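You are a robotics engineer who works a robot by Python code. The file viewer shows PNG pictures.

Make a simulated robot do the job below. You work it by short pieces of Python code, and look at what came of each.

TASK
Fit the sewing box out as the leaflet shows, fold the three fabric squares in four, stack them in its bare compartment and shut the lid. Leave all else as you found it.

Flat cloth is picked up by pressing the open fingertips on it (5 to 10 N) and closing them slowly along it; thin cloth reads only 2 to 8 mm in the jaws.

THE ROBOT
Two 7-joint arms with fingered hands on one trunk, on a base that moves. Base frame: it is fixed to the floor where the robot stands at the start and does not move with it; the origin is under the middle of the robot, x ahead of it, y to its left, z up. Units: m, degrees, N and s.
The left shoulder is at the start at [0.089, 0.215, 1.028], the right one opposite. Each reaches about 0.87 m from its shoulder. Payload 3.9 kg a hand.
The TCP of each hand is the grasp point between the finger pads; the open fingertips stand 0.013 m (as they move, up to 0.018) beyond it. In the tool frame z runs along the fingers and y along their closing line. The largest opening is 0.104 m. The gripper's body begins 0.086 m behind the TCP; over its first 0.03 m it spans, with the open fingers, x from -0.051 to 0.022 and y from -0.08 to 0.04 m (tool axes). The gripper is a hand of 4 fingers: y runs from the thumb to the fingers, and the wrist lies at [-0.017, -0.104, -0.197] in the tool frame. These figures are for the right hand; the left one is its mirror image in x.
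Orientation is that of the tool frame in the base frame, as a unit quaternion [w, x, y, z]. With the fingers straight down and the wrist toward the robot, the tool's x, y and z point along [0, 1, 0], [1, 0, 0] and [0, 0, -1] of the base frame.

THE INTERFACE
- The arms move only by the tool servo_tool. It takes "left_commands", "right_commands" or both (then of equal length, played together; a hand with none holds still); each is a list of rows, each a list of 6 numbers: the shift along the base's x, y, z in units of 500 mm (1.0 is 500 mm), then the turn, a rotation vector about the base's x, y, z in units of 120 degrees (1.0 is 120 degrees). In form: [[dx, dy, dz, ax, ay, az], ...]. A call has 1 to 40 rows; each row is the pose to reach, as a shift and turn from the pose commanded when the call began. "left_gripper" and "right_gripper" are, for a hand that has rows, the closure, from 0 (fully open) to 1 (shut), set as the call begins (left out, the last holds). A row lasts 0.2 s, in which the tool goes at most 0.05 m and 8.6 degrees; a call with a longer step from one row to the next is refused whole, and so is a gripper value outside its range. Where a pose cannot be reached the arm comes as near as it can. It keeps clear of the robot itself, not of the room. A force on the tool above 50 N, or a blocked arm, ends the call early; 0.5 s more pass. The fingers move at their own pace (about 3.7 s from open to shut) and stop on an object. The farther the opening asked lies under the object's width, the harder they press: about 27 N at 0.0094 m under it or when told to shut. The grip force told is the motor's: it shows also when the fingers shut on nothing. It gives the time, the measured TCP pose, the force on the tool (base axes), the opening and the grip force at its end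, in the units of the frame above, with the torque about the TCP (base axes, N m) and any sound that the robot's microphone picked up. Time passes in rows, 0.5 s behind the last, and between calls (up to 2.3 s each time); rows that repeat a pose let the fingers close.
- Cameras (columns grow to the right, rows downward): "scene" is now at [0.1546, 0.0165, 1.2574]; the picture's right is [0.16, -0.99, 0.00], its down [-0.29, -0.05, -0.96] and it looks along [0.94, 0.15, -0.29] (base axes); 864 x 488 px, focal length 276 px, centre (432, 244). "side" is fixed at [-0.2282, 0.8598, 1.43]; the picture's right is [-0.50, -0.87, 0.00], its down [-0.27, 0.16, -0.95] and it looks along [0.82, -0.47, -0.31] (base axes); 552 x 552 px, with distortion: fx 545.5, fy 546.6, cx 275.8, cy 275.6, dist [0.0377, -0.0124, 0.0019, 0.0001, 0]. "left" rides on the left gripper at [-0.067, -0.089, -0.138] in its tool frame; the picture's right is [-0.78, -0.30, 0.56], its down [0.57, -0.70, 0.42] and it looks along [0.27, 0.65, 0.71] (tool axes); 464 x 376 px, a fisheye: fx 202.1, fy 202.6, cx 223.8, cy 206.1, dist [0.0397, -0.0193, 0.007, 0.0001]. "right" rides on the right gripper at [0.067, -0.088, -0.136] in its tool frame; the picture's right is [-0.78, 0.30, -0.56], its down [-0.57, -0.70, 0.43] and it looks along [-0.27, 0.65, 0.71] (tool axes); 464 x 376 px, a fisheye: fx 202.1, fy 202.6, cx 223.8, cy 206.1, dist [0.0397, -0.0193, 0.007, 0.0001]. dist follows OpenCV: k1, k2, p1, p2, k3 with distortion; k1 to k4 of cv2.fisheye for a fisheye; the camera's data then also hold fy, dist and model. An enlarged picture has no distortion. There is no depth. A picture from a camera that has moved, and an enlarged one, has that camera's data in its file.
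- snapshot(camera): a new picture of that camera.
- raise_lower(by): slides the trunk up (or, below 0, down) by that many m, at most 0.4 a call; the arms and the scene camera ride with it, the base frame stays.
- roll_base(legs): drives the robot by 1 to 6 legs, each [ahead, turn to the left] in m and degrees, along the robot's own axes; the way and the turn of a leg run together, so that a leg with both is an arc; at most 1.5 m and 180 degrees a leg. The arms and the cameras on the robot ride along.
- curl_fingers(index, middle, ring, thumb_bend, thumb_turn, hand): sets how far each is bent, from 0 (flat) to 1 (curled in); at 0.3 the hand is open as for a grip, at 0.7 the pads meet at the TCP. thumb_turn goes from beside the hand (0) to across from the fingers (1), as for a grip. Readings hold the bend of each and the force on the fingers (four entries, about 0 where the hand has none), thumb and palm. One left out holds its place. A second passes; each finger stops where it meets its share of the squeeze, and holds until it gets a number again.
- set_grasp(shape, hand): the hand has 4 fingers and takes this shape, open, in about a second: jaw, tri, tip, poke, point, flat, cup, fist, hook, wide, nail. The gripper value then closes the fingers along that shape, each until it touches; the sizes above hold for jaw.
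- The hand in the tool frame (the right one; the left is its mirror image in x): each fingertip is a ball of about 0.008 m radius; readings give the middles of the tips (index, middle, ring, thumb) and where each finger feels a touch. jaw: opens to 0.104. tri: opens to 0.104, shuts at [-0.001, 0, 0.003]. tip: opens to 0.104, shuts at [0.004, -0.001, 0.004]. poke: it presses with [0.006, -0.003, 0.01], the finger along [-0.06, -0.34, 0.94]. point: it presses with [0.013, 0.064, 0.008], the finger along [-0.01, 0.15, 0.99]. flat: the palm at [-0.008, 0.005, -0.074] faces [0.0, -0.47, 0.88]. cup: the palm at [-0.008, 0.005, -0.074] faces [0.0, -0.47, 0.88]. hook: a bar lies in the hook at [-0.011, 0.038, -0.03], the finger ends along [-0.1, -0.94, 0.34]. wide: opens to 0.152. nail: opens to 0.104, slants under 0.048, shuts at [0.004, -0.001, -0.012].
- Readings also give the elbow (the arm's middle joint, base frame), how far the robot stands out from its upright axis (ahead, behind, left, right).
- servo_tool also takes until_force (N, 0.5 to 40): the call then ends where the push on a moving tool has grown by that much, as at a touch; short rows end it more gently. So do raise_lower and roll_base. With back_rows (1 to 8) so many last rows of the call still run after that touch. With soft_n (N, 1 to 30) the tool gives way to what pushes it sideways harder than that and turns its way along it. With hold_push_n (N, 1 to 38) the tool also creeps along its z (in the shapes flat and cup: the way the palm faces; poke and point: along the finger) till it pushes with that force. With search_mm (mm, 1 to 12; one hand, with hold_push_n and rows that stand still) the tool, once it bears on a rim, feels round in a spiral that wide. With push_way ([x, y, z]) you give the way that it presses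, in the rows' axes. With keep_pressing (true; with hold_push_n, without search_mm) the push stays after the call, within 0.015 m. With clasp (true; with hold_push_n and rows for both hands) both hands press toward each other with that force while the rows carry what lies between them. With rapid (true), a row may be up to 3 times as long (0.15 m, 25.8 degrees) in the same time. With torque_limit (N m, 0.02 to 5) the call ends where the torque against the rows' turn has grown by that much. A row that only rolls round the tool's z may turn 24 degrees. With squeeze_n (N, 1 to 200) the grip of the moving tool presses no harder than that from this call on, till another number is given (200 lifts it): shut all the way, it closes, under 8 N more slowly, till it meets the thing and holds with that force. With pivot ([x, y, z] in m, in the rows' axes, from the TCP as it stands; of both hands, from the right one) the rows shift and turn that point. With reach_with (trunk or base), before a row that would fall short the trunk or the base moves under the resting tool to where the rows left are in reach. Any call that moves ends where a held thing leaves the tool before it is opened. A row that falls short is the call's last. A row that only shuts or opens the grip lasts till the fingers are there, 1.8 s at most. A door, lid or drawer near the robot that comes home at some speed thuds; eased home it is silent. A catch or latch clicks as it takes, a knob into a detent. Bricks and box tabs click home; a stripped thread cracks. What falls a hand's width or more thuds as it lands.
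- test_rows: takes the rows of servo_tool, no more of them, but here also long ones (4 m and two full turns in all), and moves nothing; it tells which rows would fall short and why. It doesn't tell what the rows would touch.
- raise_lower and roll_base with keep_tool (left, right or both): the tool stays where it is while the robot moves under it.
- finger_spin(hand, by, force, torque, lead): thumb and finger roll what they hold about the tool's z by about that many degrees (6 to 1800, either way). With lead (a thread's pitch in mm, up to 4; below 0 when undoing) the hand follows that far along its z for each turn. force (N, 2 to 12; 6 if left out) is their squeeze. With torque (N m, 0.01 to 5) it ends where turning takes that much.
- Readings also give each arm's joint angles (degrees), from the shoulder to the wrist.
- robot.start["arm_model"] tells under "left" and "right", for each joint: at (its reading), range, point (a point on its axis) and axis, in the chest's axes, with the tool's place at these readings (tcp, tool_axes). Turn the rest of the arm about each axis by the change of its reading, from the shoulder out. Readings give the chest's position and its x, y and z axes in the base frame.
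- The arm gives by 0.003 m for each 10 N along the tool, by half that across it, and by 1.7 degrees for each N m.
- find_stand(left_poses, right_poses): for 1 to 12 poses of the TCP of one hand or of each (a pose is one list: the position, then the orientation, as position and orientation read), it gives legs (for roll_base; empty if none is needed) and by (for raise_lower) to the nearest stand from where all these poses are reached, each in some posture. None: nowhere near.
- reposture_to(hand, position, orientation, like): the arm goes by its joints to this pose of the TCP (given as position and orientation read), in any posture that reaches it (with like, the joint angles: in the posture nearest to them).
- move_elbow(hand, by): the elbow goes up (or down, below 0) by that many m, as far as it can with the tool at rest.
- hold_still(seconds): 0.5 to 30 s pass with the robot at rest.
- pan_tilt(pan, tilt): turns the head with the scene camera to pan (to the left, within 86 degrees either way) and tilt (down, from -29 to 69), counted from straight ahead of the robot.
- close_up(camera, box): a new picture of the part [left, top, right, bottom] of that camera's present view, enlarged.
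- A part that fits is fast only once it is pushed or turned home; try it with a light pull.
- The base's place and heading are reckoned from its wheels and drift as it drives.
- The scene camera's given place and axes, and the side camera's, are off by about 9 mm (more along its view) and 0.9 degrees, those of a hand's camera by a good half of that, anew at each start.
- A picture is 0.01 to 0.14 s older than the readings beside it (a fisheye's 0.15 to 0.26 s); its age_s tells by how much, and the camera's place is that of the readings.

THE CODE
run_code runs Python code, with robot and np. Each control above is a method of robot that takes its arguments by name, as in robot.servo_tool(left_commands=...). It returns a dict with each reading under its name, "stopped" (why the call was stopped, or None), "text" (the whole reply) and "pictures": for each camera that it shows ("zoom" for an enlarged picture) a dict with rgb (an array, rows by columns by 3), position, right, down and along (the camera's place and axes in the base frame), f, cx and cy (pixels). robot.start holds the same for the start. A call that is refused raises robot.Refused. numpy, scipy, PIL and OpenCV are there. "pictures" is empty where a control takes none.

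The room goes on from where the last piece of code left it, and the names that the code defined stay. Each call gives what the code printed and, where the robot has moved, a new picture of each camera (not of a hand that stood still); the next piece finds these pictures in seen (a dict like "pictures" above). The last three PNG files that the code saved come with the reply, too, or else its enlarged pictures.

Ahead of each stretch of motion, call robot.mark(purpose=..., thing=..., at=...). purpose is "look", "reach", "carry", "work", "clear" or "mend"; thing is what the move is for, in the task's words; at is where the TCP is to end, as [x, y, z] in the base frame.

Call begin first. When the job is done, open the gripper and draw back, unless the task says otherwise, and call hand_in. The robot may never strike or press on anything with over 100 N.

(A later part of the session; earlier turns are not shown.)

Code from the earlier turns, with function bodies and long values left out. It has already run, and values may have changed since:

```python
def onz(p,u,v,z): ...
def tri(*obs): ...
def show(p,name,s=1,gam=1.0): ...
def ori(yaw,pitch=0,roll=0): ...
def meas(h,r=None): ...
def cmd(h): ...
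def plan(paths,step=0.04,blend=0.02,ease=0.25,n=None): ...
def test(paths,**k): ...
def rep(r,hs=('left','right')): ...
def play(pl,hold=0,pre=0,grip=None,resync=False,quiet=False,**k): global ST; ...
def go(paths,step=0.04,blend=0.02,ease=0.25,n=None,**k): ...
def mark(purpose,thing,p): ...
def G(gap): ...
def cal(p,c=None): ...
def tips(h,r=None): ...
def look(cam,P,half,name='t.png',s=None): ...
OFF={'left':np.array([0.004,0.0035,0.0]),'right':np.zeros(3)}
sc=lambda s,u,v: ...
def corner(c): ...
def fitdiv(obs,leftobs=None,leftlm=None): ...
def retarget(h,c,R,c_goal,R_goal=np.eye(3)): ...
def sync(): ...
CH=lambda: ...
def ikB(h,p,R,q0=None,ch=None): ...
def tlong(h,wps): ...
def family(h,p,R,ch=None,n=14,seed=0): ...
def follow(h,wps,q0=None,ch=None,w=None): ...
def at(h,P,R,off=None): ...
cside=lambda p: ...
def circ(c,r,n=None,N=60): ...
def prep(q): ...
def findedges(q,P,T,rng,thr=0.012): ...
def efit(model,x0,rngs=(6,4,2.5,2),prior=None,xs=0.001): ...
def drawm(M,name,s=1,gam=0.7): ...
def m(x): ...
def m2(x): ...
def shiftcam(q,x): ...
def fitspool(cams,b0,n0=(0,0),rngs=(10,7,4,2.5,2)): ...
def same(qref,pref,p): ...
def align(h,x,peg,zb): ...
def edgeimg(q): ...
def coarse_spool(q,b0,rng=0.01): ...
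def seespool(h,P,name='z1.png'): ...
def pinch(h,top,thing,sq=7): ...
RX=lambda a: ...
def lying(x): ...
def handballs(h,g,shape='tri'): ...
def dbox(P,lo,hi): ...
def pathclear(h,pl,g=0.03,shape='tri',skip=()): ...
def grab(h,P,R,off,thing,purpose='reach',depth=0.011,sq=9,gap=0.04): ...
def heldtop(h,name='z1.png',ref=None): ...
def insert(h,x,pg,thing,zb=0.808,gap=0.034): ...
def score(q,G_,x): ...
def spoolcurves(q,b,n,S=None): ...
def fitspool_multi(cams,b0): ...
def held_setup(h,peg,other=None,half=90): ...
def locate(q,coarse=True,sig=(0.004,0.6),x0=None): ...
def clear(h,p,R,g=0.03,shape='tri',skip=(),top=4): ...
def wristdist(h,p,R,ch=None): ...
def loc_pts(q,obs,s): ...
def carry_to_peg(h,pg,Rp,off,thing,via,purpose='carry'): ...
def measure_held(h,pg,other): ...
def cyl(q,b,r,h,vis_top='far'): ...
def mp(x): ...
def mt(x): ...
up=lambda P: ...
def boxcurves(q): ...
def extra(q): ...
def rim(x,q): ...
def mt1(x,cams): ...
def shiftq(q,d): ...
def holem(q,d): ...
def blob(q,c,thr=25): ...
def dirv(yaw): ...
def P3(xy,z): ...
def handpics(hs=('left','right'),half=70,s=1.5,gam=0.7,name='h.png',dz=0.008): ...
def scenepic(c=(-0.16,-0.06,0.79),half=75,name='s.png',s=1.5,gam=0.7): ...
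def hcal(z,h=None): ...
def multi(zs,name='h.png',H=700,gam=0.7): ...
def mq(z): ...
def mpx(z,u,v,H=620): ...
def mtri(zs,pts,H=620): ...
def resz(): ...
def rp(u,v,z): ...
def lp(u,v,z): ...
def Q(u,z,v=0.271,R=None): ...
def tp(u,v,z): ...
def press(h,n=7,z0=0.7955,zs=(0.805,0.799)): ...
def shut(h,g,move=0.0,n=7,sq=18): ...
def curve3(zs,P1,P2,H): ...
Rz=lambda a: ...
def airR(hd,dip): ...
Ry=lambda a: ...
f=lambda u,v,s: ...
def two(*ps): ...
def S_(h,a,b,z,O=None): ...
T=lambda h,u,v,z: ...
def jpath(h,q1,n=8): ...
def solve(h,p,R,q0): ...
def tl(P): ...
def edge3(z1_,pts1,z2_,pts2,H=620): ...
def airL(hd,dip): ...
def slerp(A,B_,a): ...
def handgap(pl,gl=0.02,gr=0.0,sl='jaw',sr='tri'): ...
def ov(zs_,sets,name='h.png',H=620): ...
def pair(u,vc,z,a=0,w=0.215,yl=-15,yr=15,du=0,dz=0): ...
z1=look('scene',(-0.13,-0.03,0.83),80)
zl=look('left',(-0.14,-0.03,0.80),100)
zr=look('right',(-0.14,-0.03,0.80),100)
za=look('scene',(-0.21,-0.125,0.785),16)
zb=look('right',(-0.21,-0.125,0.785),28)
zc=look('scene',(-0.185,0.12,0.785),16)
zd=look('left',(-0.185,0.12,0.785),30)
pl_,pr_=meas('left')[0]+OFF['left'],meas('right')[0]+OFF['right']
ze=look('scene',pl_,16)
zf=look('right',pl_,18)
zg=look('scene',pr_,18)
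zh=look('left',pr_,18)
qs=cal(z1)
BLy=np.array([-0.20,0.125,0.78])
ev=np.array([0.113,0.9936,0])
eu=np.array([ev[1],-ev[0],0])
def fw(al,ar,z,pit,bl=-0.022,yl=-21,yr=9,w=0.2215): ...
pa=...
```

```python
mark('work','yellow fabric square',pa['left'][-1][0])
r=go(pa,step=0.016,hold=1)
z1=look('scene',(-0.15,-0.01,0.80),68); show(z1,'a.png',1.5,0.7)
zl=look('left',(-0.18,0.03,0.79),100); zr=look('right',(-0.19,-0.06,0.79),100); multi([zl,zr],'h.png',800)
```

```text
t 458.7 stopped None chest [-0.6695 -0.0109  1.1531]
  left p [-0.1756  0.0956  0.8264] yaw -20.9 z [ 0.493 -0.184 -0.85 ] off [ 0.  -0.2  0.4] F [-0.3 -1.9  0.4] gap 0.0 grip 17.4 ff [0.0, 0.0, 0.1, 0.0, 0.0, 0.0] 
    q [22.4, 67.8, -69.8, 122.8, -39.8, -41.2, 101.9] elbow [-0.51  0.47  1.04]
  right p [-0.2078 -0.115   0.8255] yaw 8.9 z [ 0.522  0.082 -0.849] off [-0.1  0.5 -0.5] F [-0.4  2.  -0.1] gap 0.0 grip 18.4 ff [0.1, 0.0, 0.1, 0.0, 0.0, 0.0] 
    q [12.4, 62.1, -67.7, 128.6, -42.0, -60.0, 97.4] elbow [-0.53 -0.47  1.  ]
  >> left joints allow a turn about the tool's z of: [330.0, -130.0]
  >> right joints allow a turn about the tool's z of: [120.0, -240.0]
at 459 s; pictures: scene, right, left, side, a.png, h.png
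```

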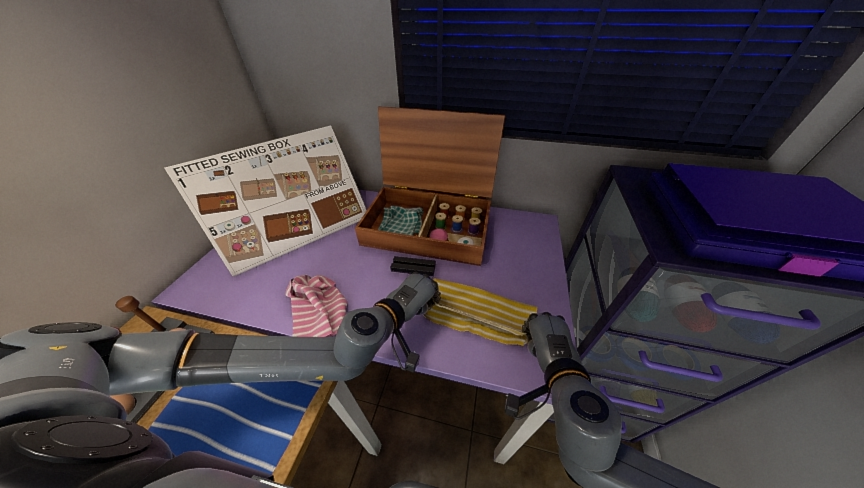

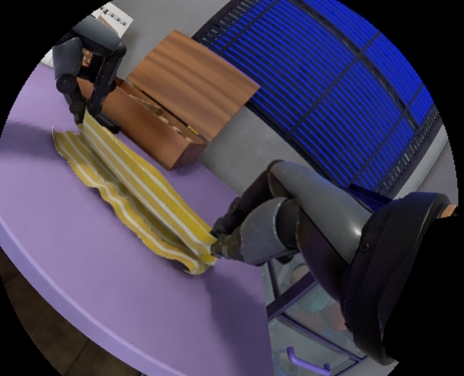

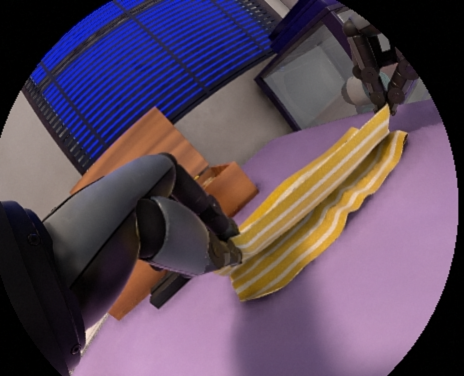

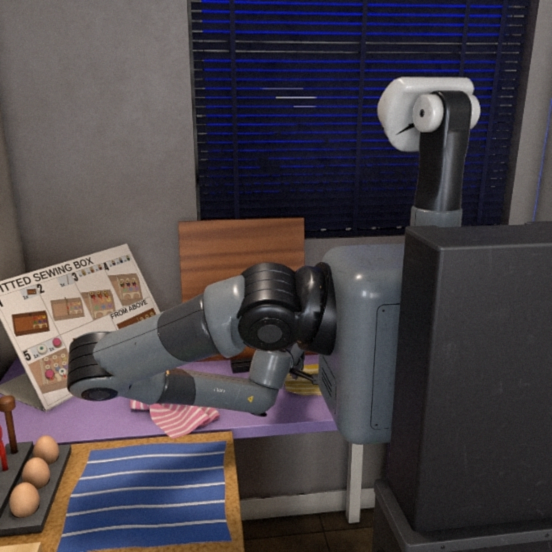

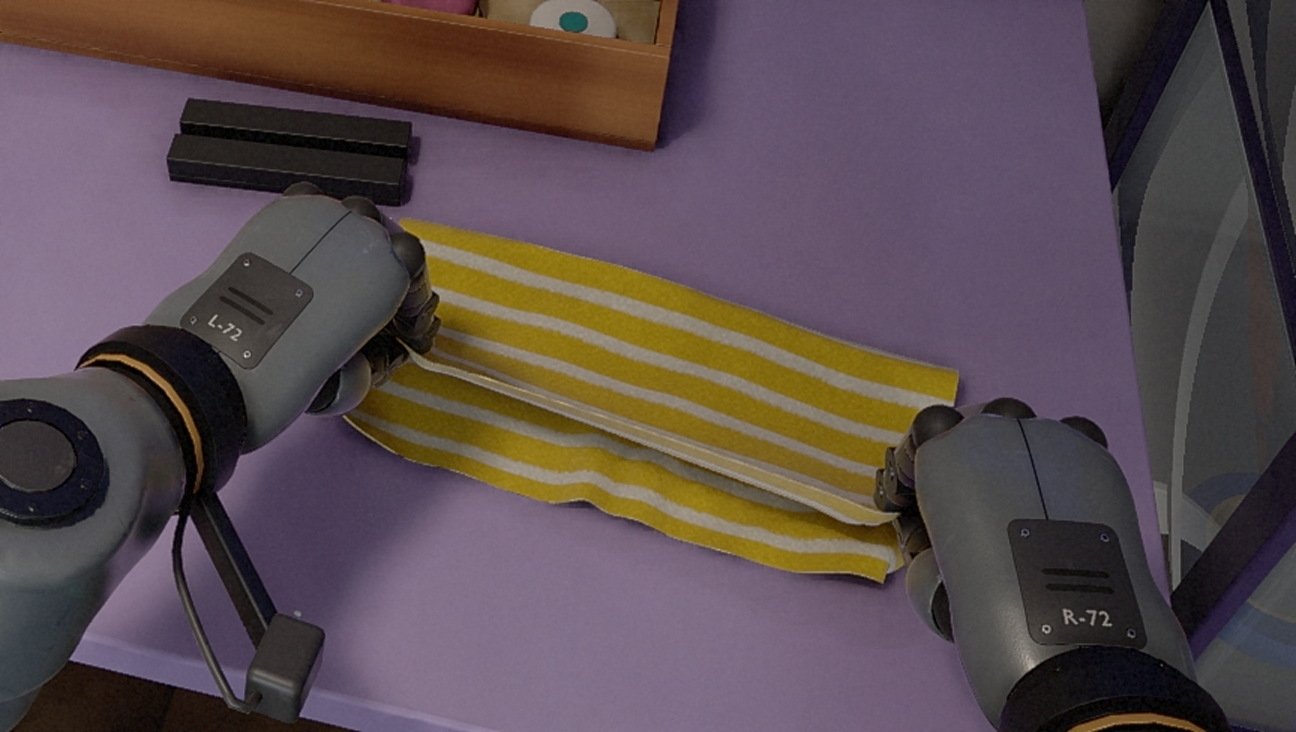

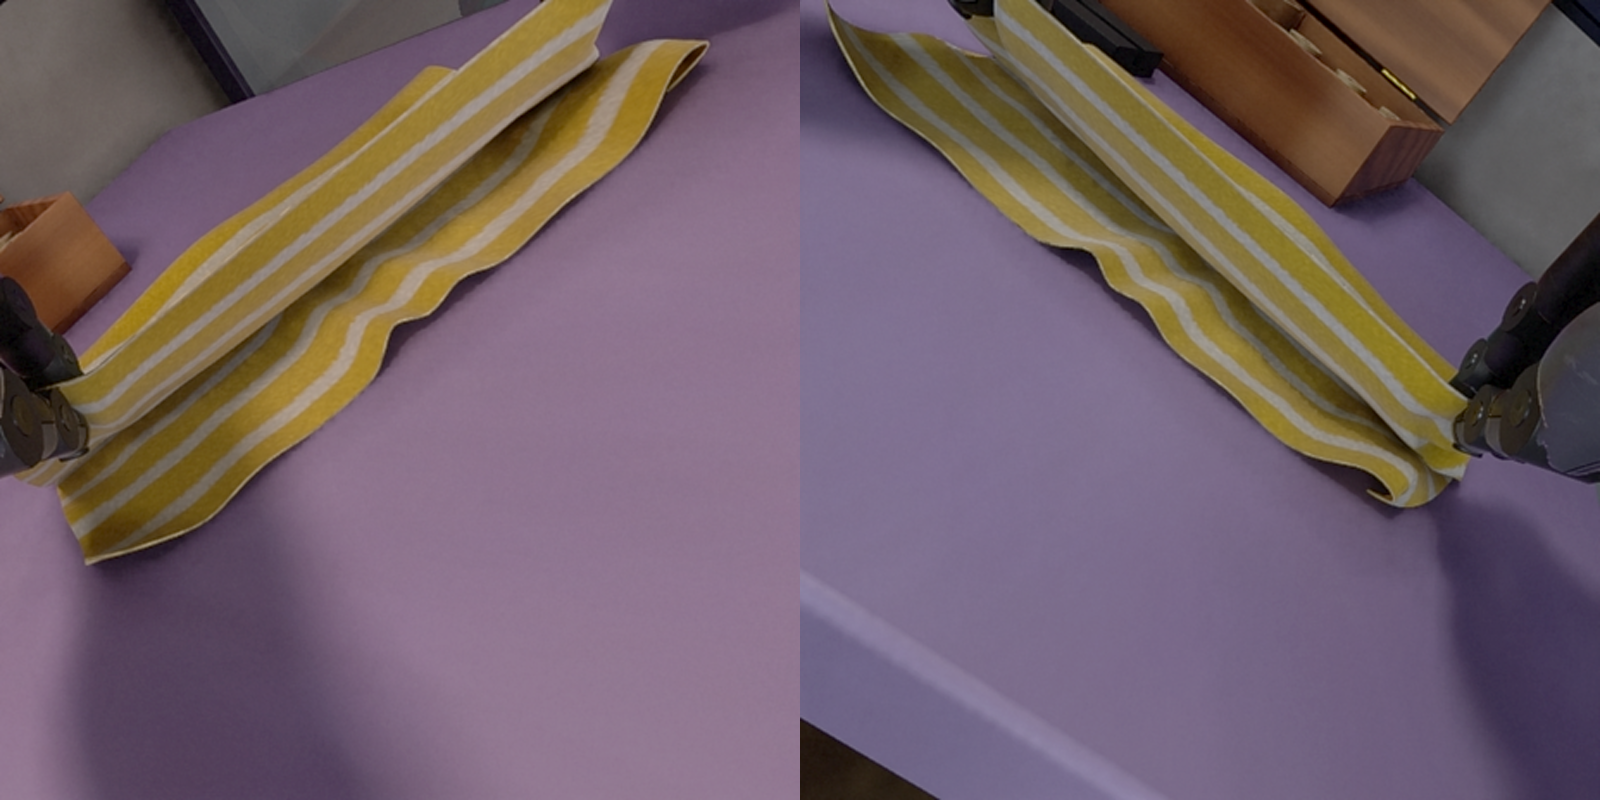

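```python
qs=cal(z1)
for n,p in dict(BL=(345,420),e1=(405,458),e2=(545,502),e3=(790,571),BR=(883,582),cL=(400,220),cM=(680,285),cR=(958,370)).items():
    P=onz(qs,*f(*p,1.5),0.781 if n[0]!='c' else 0.786); print(n,P,'a %.3f b %.3f'%((P-BLy)@eu,(P-BLy)@ev))
P,e=mtri([zl,zr],[(87,563),(828,0)],800); print('BL',P,e,(P-BLy)@eu,(P-BLy)@ev)
P,e=mtri([zl,zr],[(708,42),(1398,505)],800); print('BR',P,e,(P-BLy)@eu,(P-BLy)@ev)
P,e=mtri([zl,zr],[(668,88),(1368,492)],800); print('BRtip',P,e,(P-BLy)@eu,(P-BLy)@ev)
```

```text
BL [-0.1955  0.1172  0.781 ] a 0.005 b -0.007
e1 [-0.2078  0.087   0.781 ] a -0.003 b -0.039
e2 [-0.2145  0.0245  0.781 ] a -0.003 b -0.102
e3 [-0.222  -0.0778  0.781 ] a 0.001 b -0.204
BR [-0.2182 -0.1146  0.781 ] a 0.009 b -0.240
cL [-0.0828  0.1188  0.786 ] a 0.117 b 0.007
cM [-0.0913 -0.0199  0.786 ] a 0.124 b -0.132
cR [-0.1104 -0.1463  0.786 ] a 0.120 b -0.259
BL [-0.2037  0.1163  0.7986] [1.8 1.8] -0.0027229461837078306 -0.009107600282663856
BR [-0.2236 -0.1109  0.7929] [2.3 2.3] 0.003206436251461981 -0.23707336011866206
BRtip [-0.2182 -0.102   0.786 ] [2.1 2.1] 0.007588478316137605 -0.2276373387086763
at 459 s; pictures: none, as the robot has not moved
```

```python
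e=fw(0.017,0.006,0.806,35); e['right']=(P3(e['right'][0],0.809),e['right'][1])
pa=two(e); mark('work','yellow fabric square',e['left'][0])
r=go(pa,step=0.01,quiet=True)
pl_,Rl=cmd('left'); pr_,Rr=cmd('right')
offs=[(0,0,35),(0.001,0.001,35),(0.004,0.002,35),(0.009,0.005,34),(0.015,0.010,32),(0.021,0.02,29),(0.024,0.036,24)]
mark('clear','yellow fabric square',pr_+[0,-0.05,0.09])
r=play({'left':[(pl_-eu*a*1.15+[0,0,z],ori(-21,pt)) for a,z,pt in offs],'right':[(pr_-eu*a*0.8+[0,0,z],ori(9,pt)) for a,z,pt in offs]},grip={'left':G(0.026),'right':G(0.026)},quiet=True)
pa={'left':[(np.array([-0.19,0.085,0.875]),ori(-40,10)),(np.array([-0.155,0.03,0.885]),ori(-96,0))],'right':[(np.array([-0.215,-0.14,0.875]),ori(14,10)),(np.array([-0.17,-0.20,0.90]),ori(22,4))]}
for h in pa: print([round(wristdist(h,*w),3) for w in pa[h]])
print(handgap(plan(pa,step=0.035),0.03,0.03,'tri','tri')); t_=test(pa,step=0.035)
r=go(pa,step=0.035)
z1=look('scene',(-0.15,-0.01,0.79),62); show(z1,'a.png',1.5,0.7)
zl=look('left',(-0.15,0.0,0.79),110); zr=look('right',(-0.15,-0.03,0.79),90); multi([zl,zr],'h.png',700)
```

```text
[np.float64(0.314), np.float64(0.459)]
[np.float64(0.26), np.float64(0.316)]
[(0.104, 0.214), (0.109, 0.214), (0.118, 0.214), (0.129, 0.215), (0.141, 0.216), (0.144, 0.216), (0.138, 0.214), (0.133, 0.212), (0.13, 0.212), (0.129, 0.214), (0.131, 0.217), (0.133, 0.22), (0.134, 0.224), (0.135, 0.227), (0.136, 0.229), (0.137, 0.23), (0.137, 0.231)]
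17 rows: every row is in reach
left fingertips at the last pose, as now bent (base frame): [[0.716, 0.168, 0.881], [0.734, 0.159, 0.881], [0.763, 0.175, 0.939], [0.744, 0.202, 0.882]]
right fingertips at the last pose, as now bent (base frame): [[0.655, -0.016, 0.898], [0.655, -0.036, 0.898], [0.623, -0.055, 0.954], [0.612, -0.025, 0.896]]
t 466.5 stopped None chest [-0.6694 -0.0108  1.1526]
  left p [-0.1559  0.0301  0.885 ] yaw -96.2 z [-0.     0.002 -1.   ] off [-0.9  0.1  0. ] F [-0.3 -0.3 -0.2] gap 0.0249 grip 0.0 ff [0.1, 0.0, 0.0, 0.0, 0.1, 0.0] 
    q [84.3, 58.4, -87.5, 106.3, 120.3, -45.7, -47.5] elbow [-0.35  0.38  1.2 ]
  right p [-0.1701 -0.1997  0.9   ] yaw 22.2 z [ 0.063  0.03  -0.998] off [-0.1  0.3  0. ] F [-0.4 -0.1 -0.1] gap 0.0253 grip 0.1 ff [0.0, 0.0, 0.0, 0.0, 0.0, 0.1] 
    q [17.8, 81.5, -35.6, 138.1, 41.7, -52.5, 48.6] elbow [-0.52 -0.51  1.11]
  >> left joints allow a turn about the tool's z of: [150.0, -20.0]
  >> right joints allow a turn about the tool's z of: [70.0, -220.0]
at 466 s; pictures: scene, right, left, side, a.png, h.png
```

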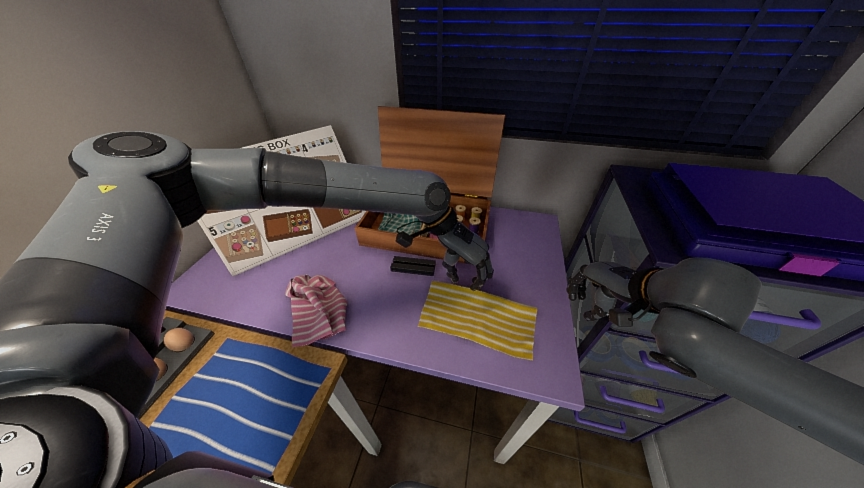

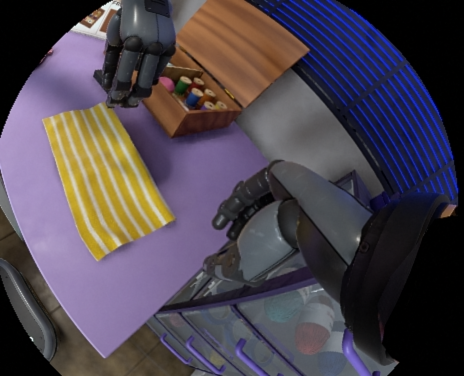

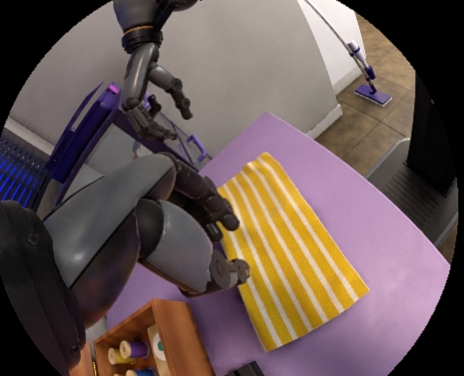

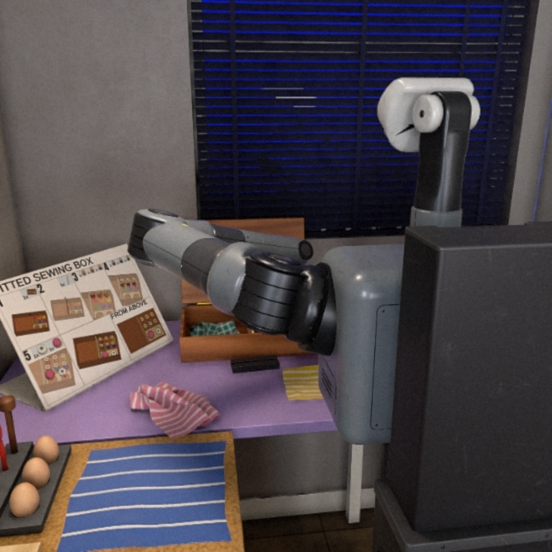

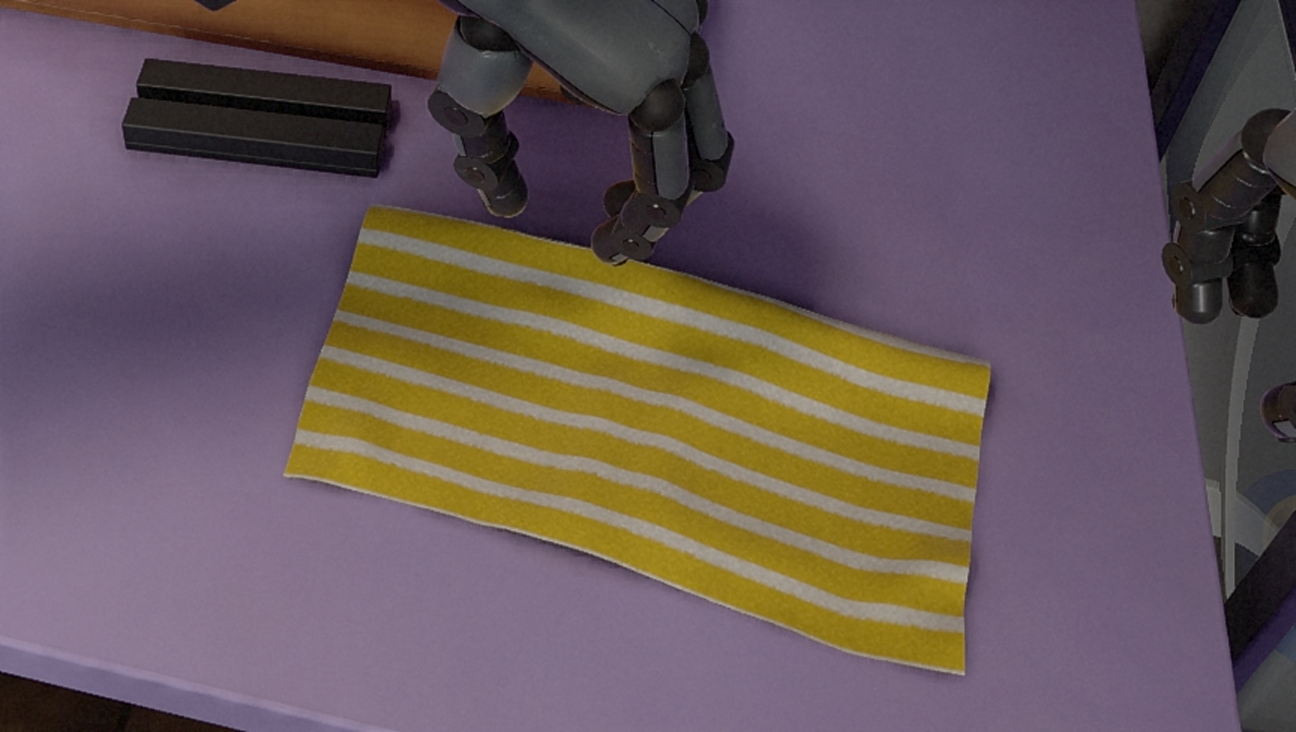

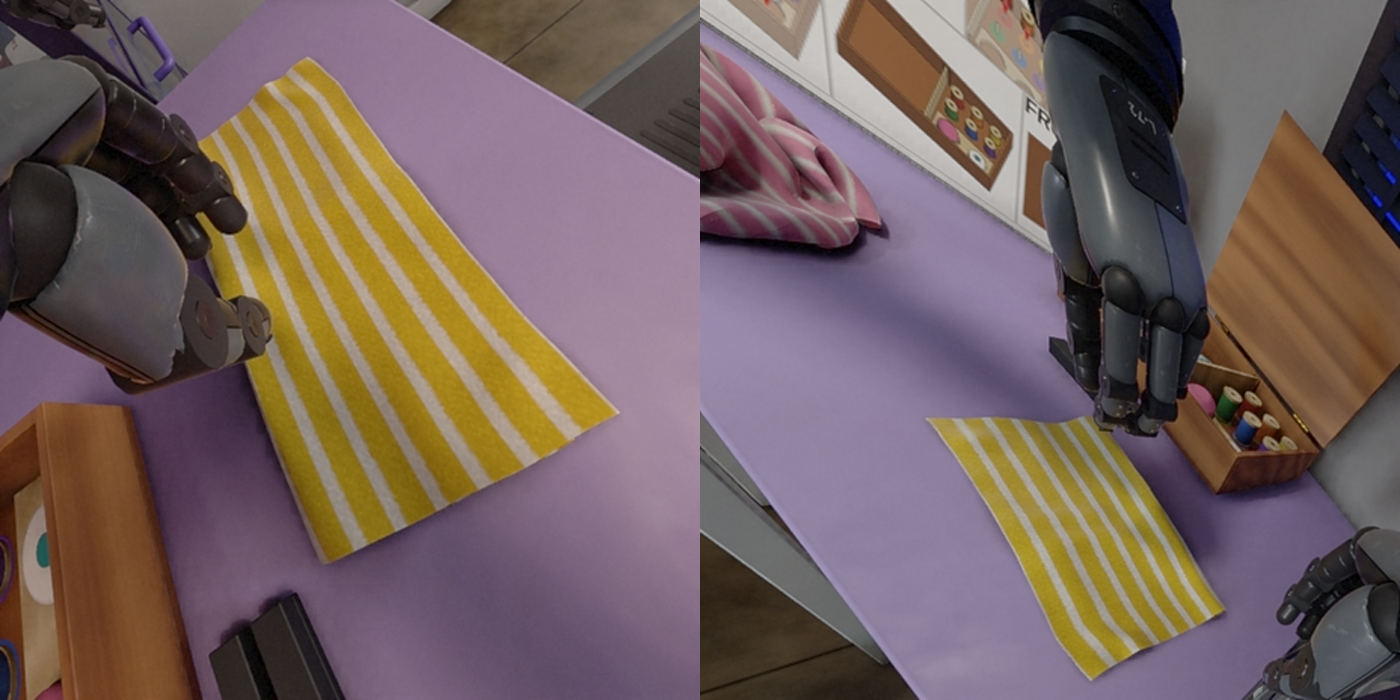

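```python
qs=cal(z1); Cn={}
for n,(s_,l_,r__) in dict(FL=((284,476),(619,413),(929,418)),FR=((965,674),(308,58),(1093,681)),KL=((368,207),(326,563),None),KR=((991,364),None,(1226,610))).items():
    ob=[(qs,*f(*s_,1.5))]+([(mq(zl),*mpx(zl,*l_,700))] if l_ else [])+([(mq(zr),*mpx(zr,*r__,700))] if r__ else [])
    P,e=tri(*ob); Cn[n]=P; print(n,P,e.round(4))
cen=np.mean(list(Cn.values()),0); dv=(Cn['FL']+Cn['KL']-Cn['FR']-Cn['KR'])/2; print(cen,np.linalg.norm(dv),np.degrees(np.arctan2(-dv[1],-dv[0])))
za=look('right',(-0.22,-0.125,0.785),25); zb=look('side',(-0.2,0.11,0.785),22); zc=look('left',(-0.2,0.11,0.785),30); multi([za,zb,zc],'h.png',600,0.55)
```

```text
FL [-0.2277  0.1212  0.788 ] [0.0023 0.0022 0.0042]
FR [-0.2476 -0.1326  0.7849] [0.0006 0.003  0.0032]
KL [-0.1089  0.1169  0.8073] [0.0001 0.0001]
KR [-0.1196 -0.1439  0.7953] [0.0012 0.0012]
[-0.176  -0.0096  0.7939] 0.2578838757685626 -93.4089025277452
at 466 s; pictures: h.png
```

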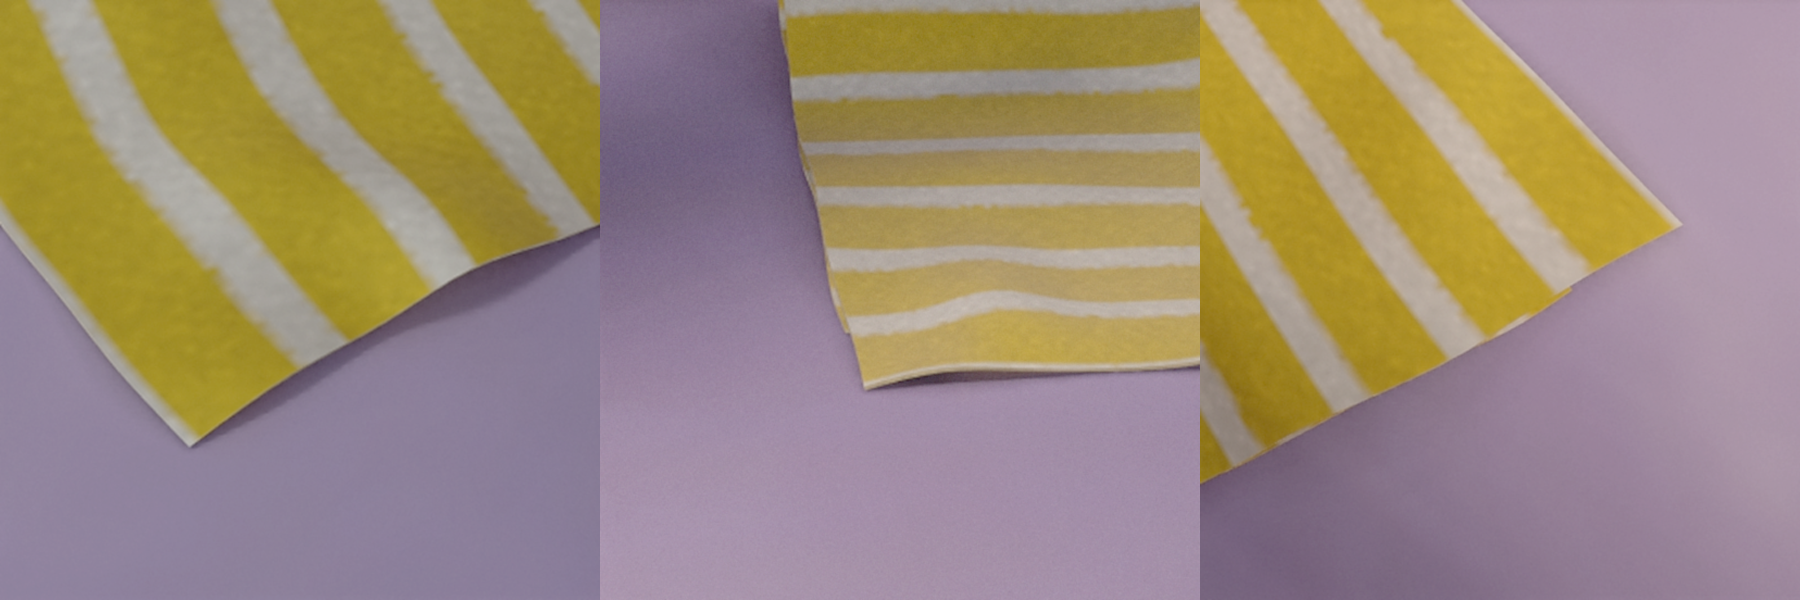

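```python
pc=T('left',-0.158,-0.0098,0.80); R2=ori(-93.4)
mark('reach','yellow fabric square',P3(pc,0.7955))
ST=robot.set_grasp(shape='jaw',hand='left')
r=go({'left':[(P3(pc,0.84)+[-0.022,0.003,0],R2),(P3(pc,0.808)+[-0.022,0,0],R2)]},step=0.02,grip={'left':G(0.08)},quiet=True)
r=play({'left':[(P3(pc,z)+[du,0,0],R2) for du,z in [(-0.018,0.803),(-0.012,0.8005),(-0.006,0.799),(-0.001,0.798),(0,0.7975)]]},quiet=True)
r=press('left'); rep(r,['left']); print(tips('left').round(3))
z1=look('scene',(-0.15,-0.01,0.79),62); show(z1,'a.png',1.5,0.7)
zb=look('left',(-0.16,0.02,0.79),110); zc=look('right',(-0.16,-0.03,0.79),80); zs=look('side',(-0.16,0.11,0.785),28); multi([zb,zc,zs],'h.png',620,0.6)
```

```text
t 472.3 stopped None chest [-0.6703 -0.0108  1.1532]
  left p [-0.1609 -0.0147  0.7922] yaw -93.4 z [ 0.002 -0.01  -1.   ] off [ 0.1 -0.9 -3.3] F [-1.4  0.3  6.9] gap 0.0803 grip 0.1 ff [0.0, 0.0, 0.1, 0.0, 0.0, 0.1] 
    q [78.5, 46.7, -93.5, 100.0, 110.6, -34.3, -42.1] elbow [-0.32  0.34  1.15]
  >> left_mean force: [-0.96, 0.87, 5.76]
  >> right_mean force: [-0.09, 0.19, -0.02]
  >> left joints allow a turn about the tool's z of: [150.0, -10.0]
[[-0.175 -0.062  0.789]
 [-0.153 -0.063  0.79 ]
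 [-0.13  -0.065  0.793]
 [-0.158  0.034  0.789]]
at 472 s; pictures: scene, left, side, a.png, h.png
```

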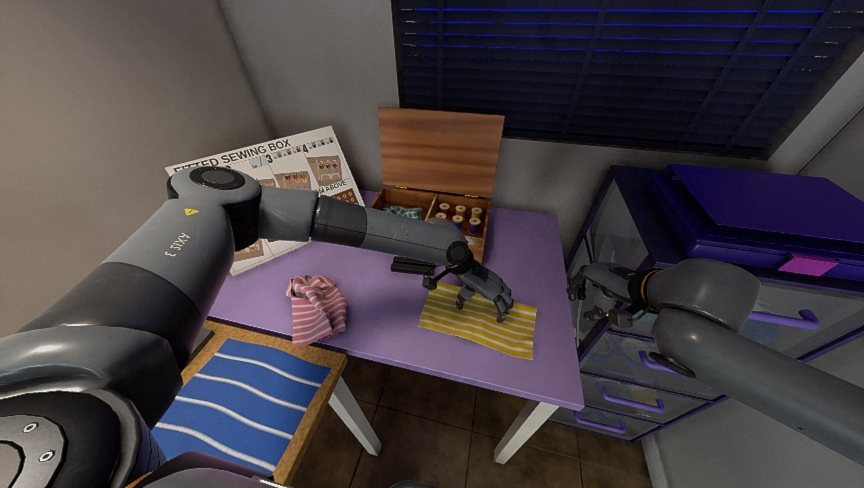

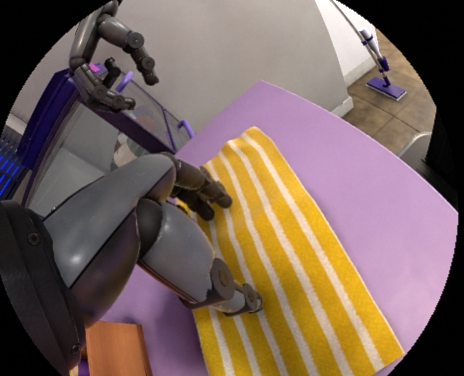

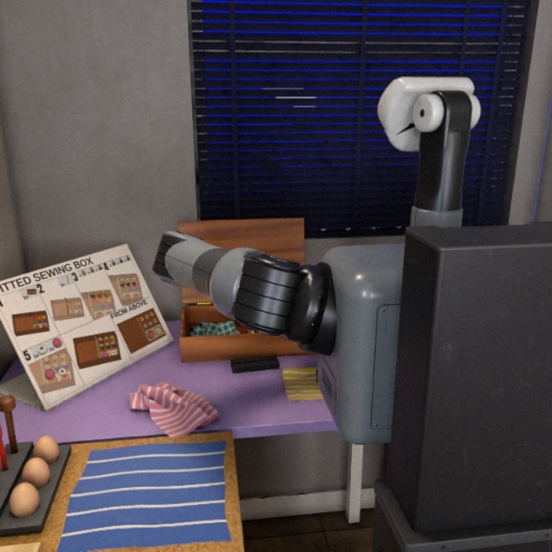

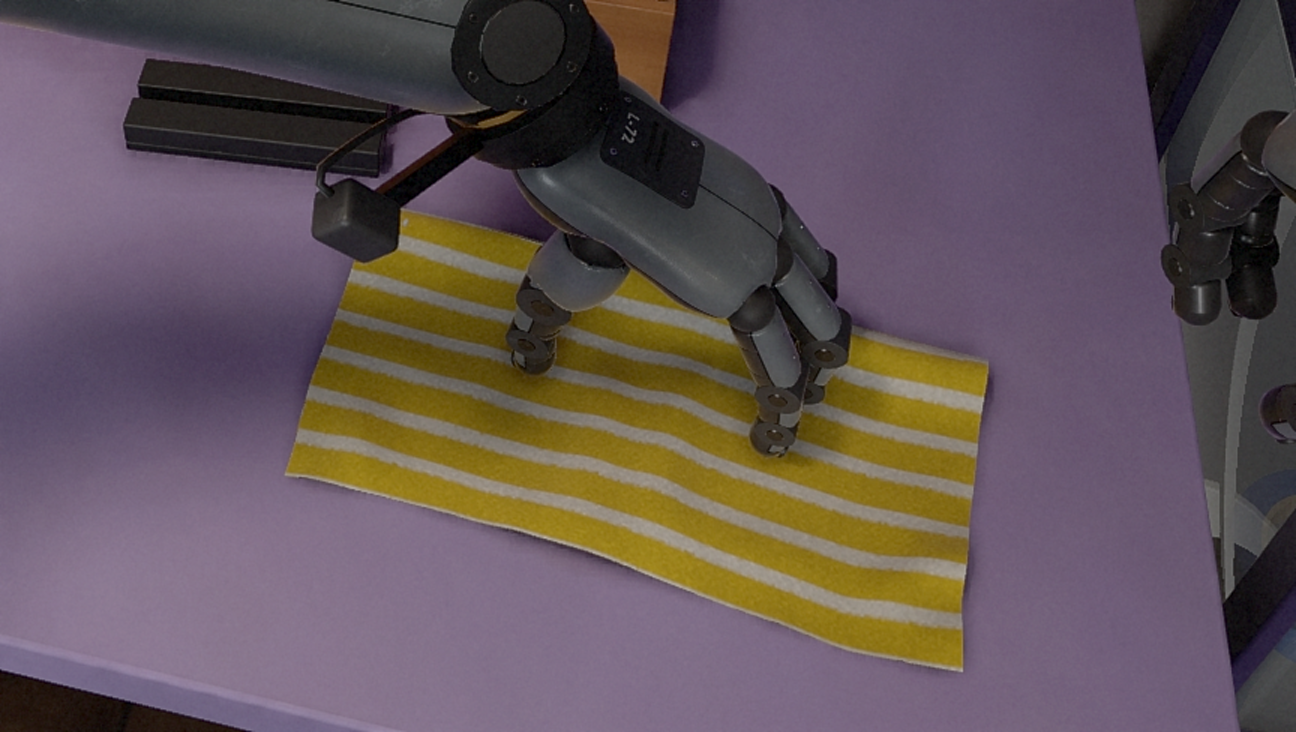

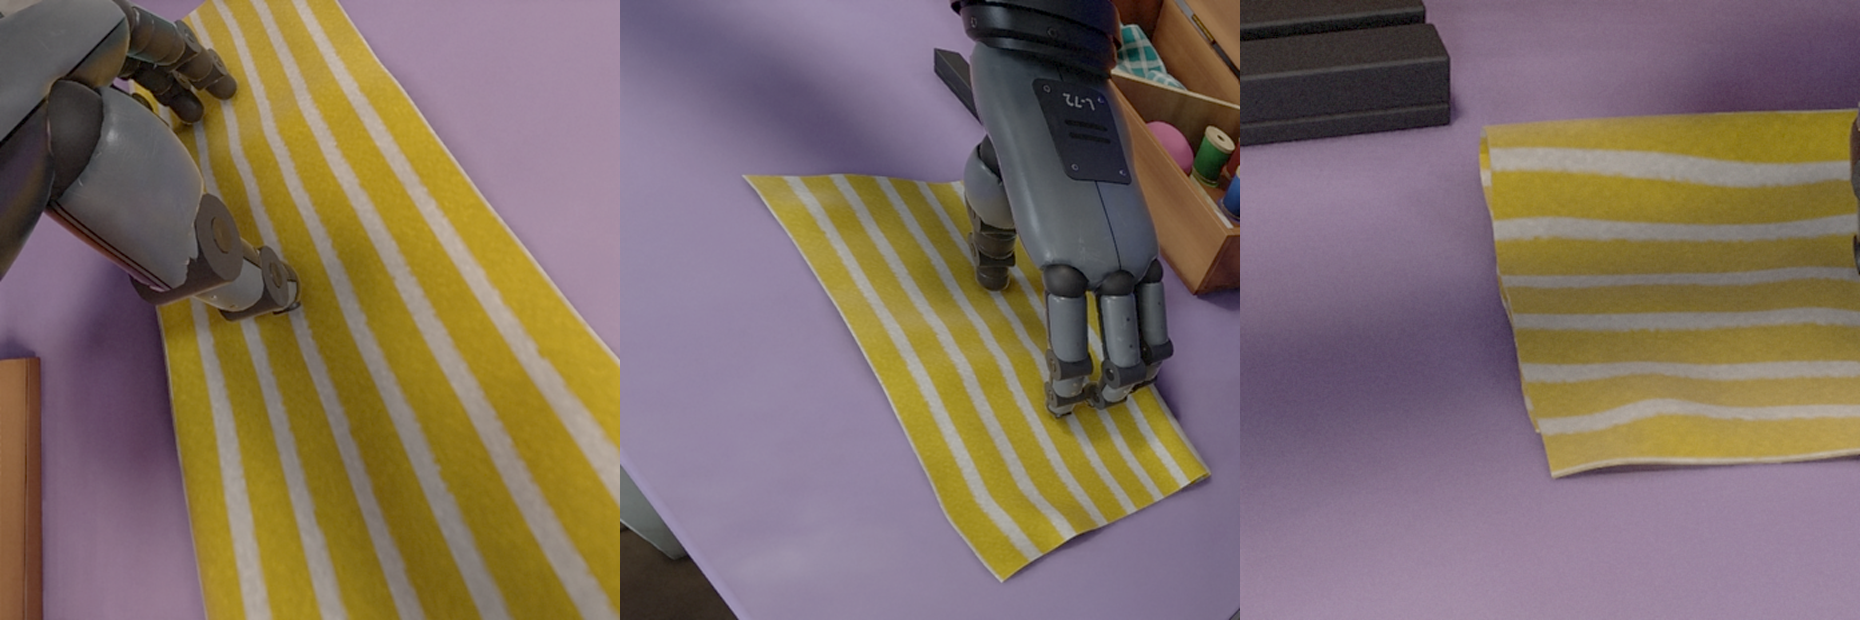

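```python
mark('work','yellow fabric square',P3(pc,0.84))
r=shut('left',0.0803,n=8)
zc0=look('right',(-0.19,-0.01,0.80),40); za0=look('scene',(-0.19,-0.01,0.80),22)
p,R=cmd('left')
r=go({'left':[(P3(p,0.842),R)]},step=0.012,hold=1); resz()
c=meas('left')[0]+[-0.035,0,-0.015]
za=look('scene',c,28); zc=look('right',c,45); multi([za0,zc0],'g.png',700,0.55); multi([za,zc],'h.png',800,0.55)
```

```text
t 479.9 stopped None chest [-0.6703 -0.0109  1.1532]
  left p [-0.1609 -0.0147  0.7951] yaw -93.6 z [ 0.005 -0.005 -1.   ] off [ 0.1 -0.9 -0.4] F [-0.7 -0.2  7.9] gap 0.0 grip 17.7 ff [0.0, 0.0, 0.1, 0.0, 0.0, 0.0] 
    q [78.8, 46.8, -93.5, 100.3, 110.4, -34.6, -41.6] elbow [-0.32  0.34  1.15]
  >> left_mean force: [-0.83, -0.08, 8.2]
  >> right_mean force: [-0.08, 0.27, 0.06]
  >> left joints allow a turn about the tool's z of: [150.0, -10.0]
t 481.3 stopped None chest [-0.6694 -0.011   1.1532]
  left p [-0.1619 -0.0137  0.8374] yaw -93.4 z [ 0.    -0.002 -1.   ] off [-0.9  0.1 -4.6] F [-0.  -0.2 -0.4] gap 0.0 grip 18.1 ff [0.0, 0.0, 0.0, 0.1, 0.0, 0.1] 
    q [81.8, 50.4, -91.0, 104.3, 111.3, -38.0, -38.8] elbow [-0.33  0.35  1.17]
  >> left joints allow a turn about the tool's z of: [150.0, -10.0]
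at 484 s; pictures: scene, left, side, g.png, h.png
```

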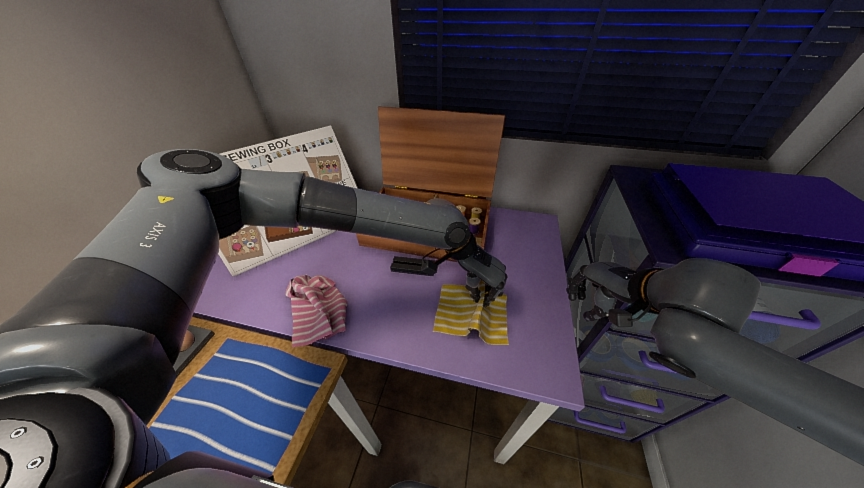

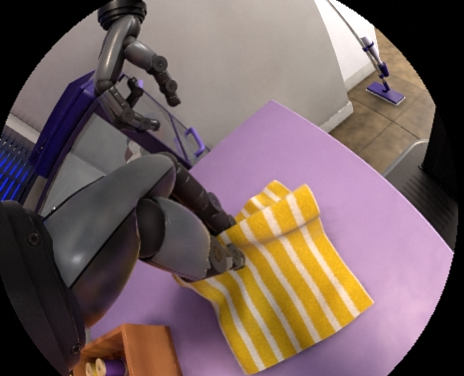

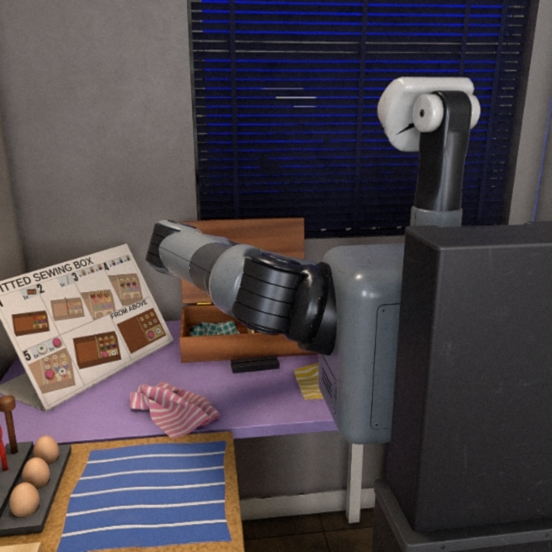

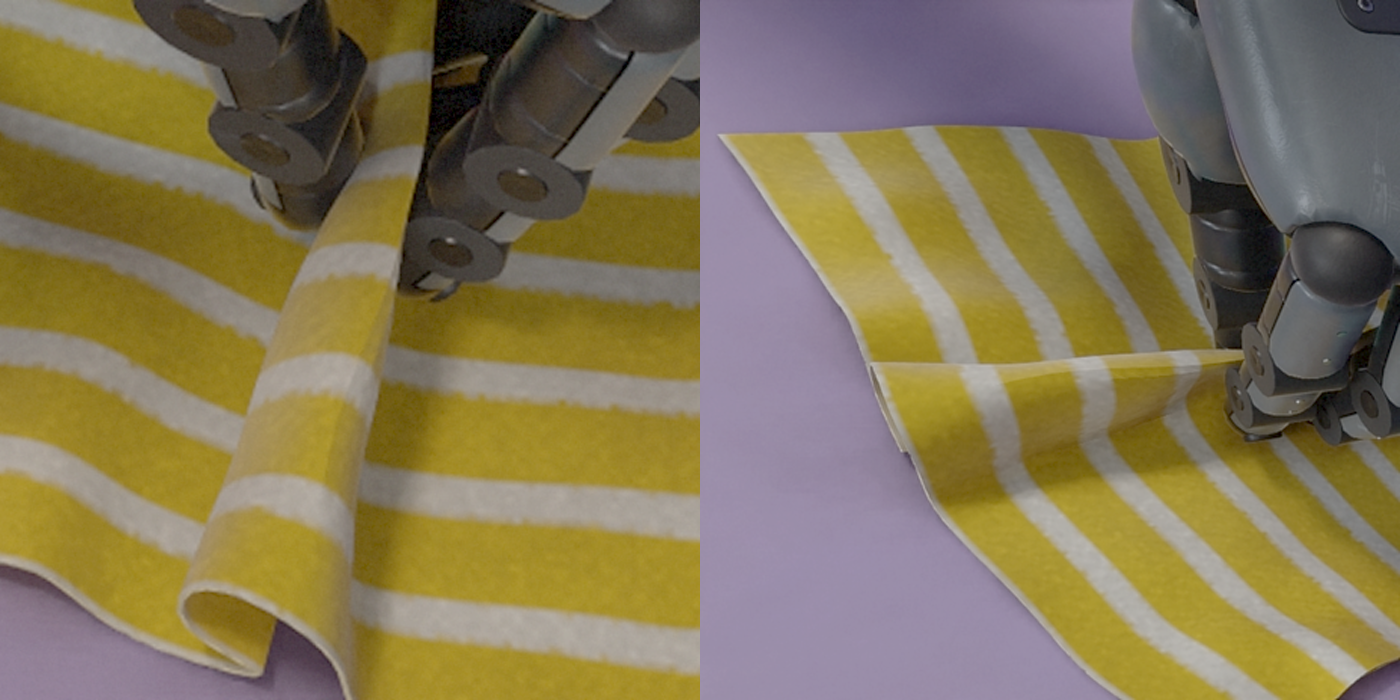

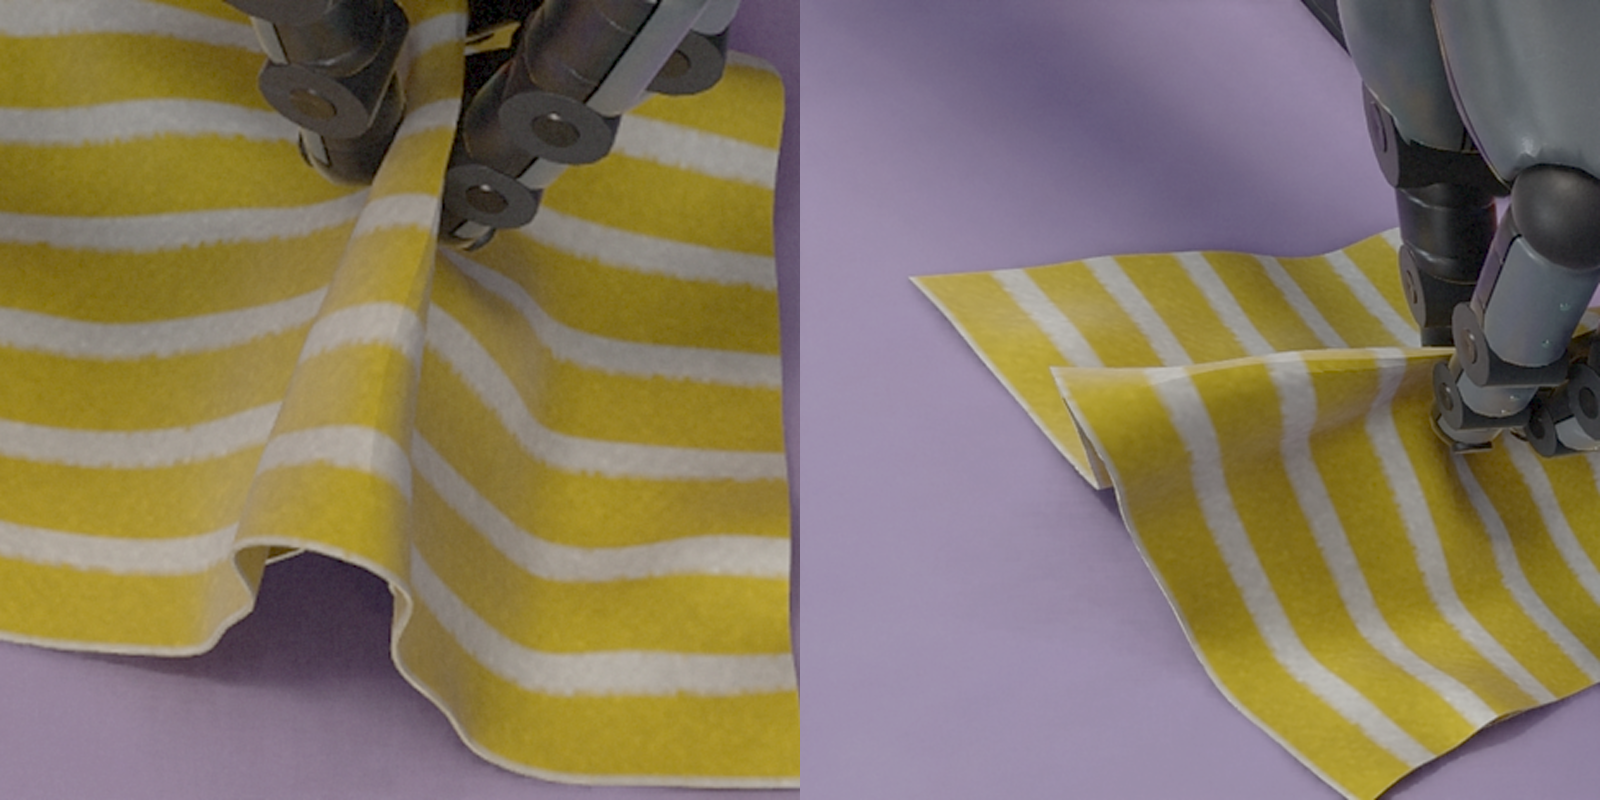

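```python
p,R=cmd('left')
mark('work','yellow fabric square',P3(p,0.935))
r=go({'left':[(P3(p,0.935),R)]},step=0.018,hold=1)
c=meas('left')[0]+[-0.02,0,-0.05]
za=look('scene',c,40); zb=look('left',c,80); zc=look('right',c,70); multi([za,zb,zc],'h.png',620,0.55)
```

```text
t 486.8 stopped None chest [-0.6694 -0.011   1.1533]
  left p [-0.1611 -0.0137  0.9347] yaw -93.6 z [ 0.  0. -1.] off [ 0.8 -0.  -0.3] F [-0.1 -0.2 -0.3] gap 0.0 grip 18.3 ff [0.0, 0.1, 0.0, 0.1, 0.0, 0.0] 
    q [89.5, 56.1, -85.4, 108.5, 118.1, -45.7, -35.8] elbow [-0.34  0.36  1.22]
  >> left joints allow a turn about the tool's z of: [160.0, -20.0]
at 491 s; pictures: scene, left, side, h.png
```

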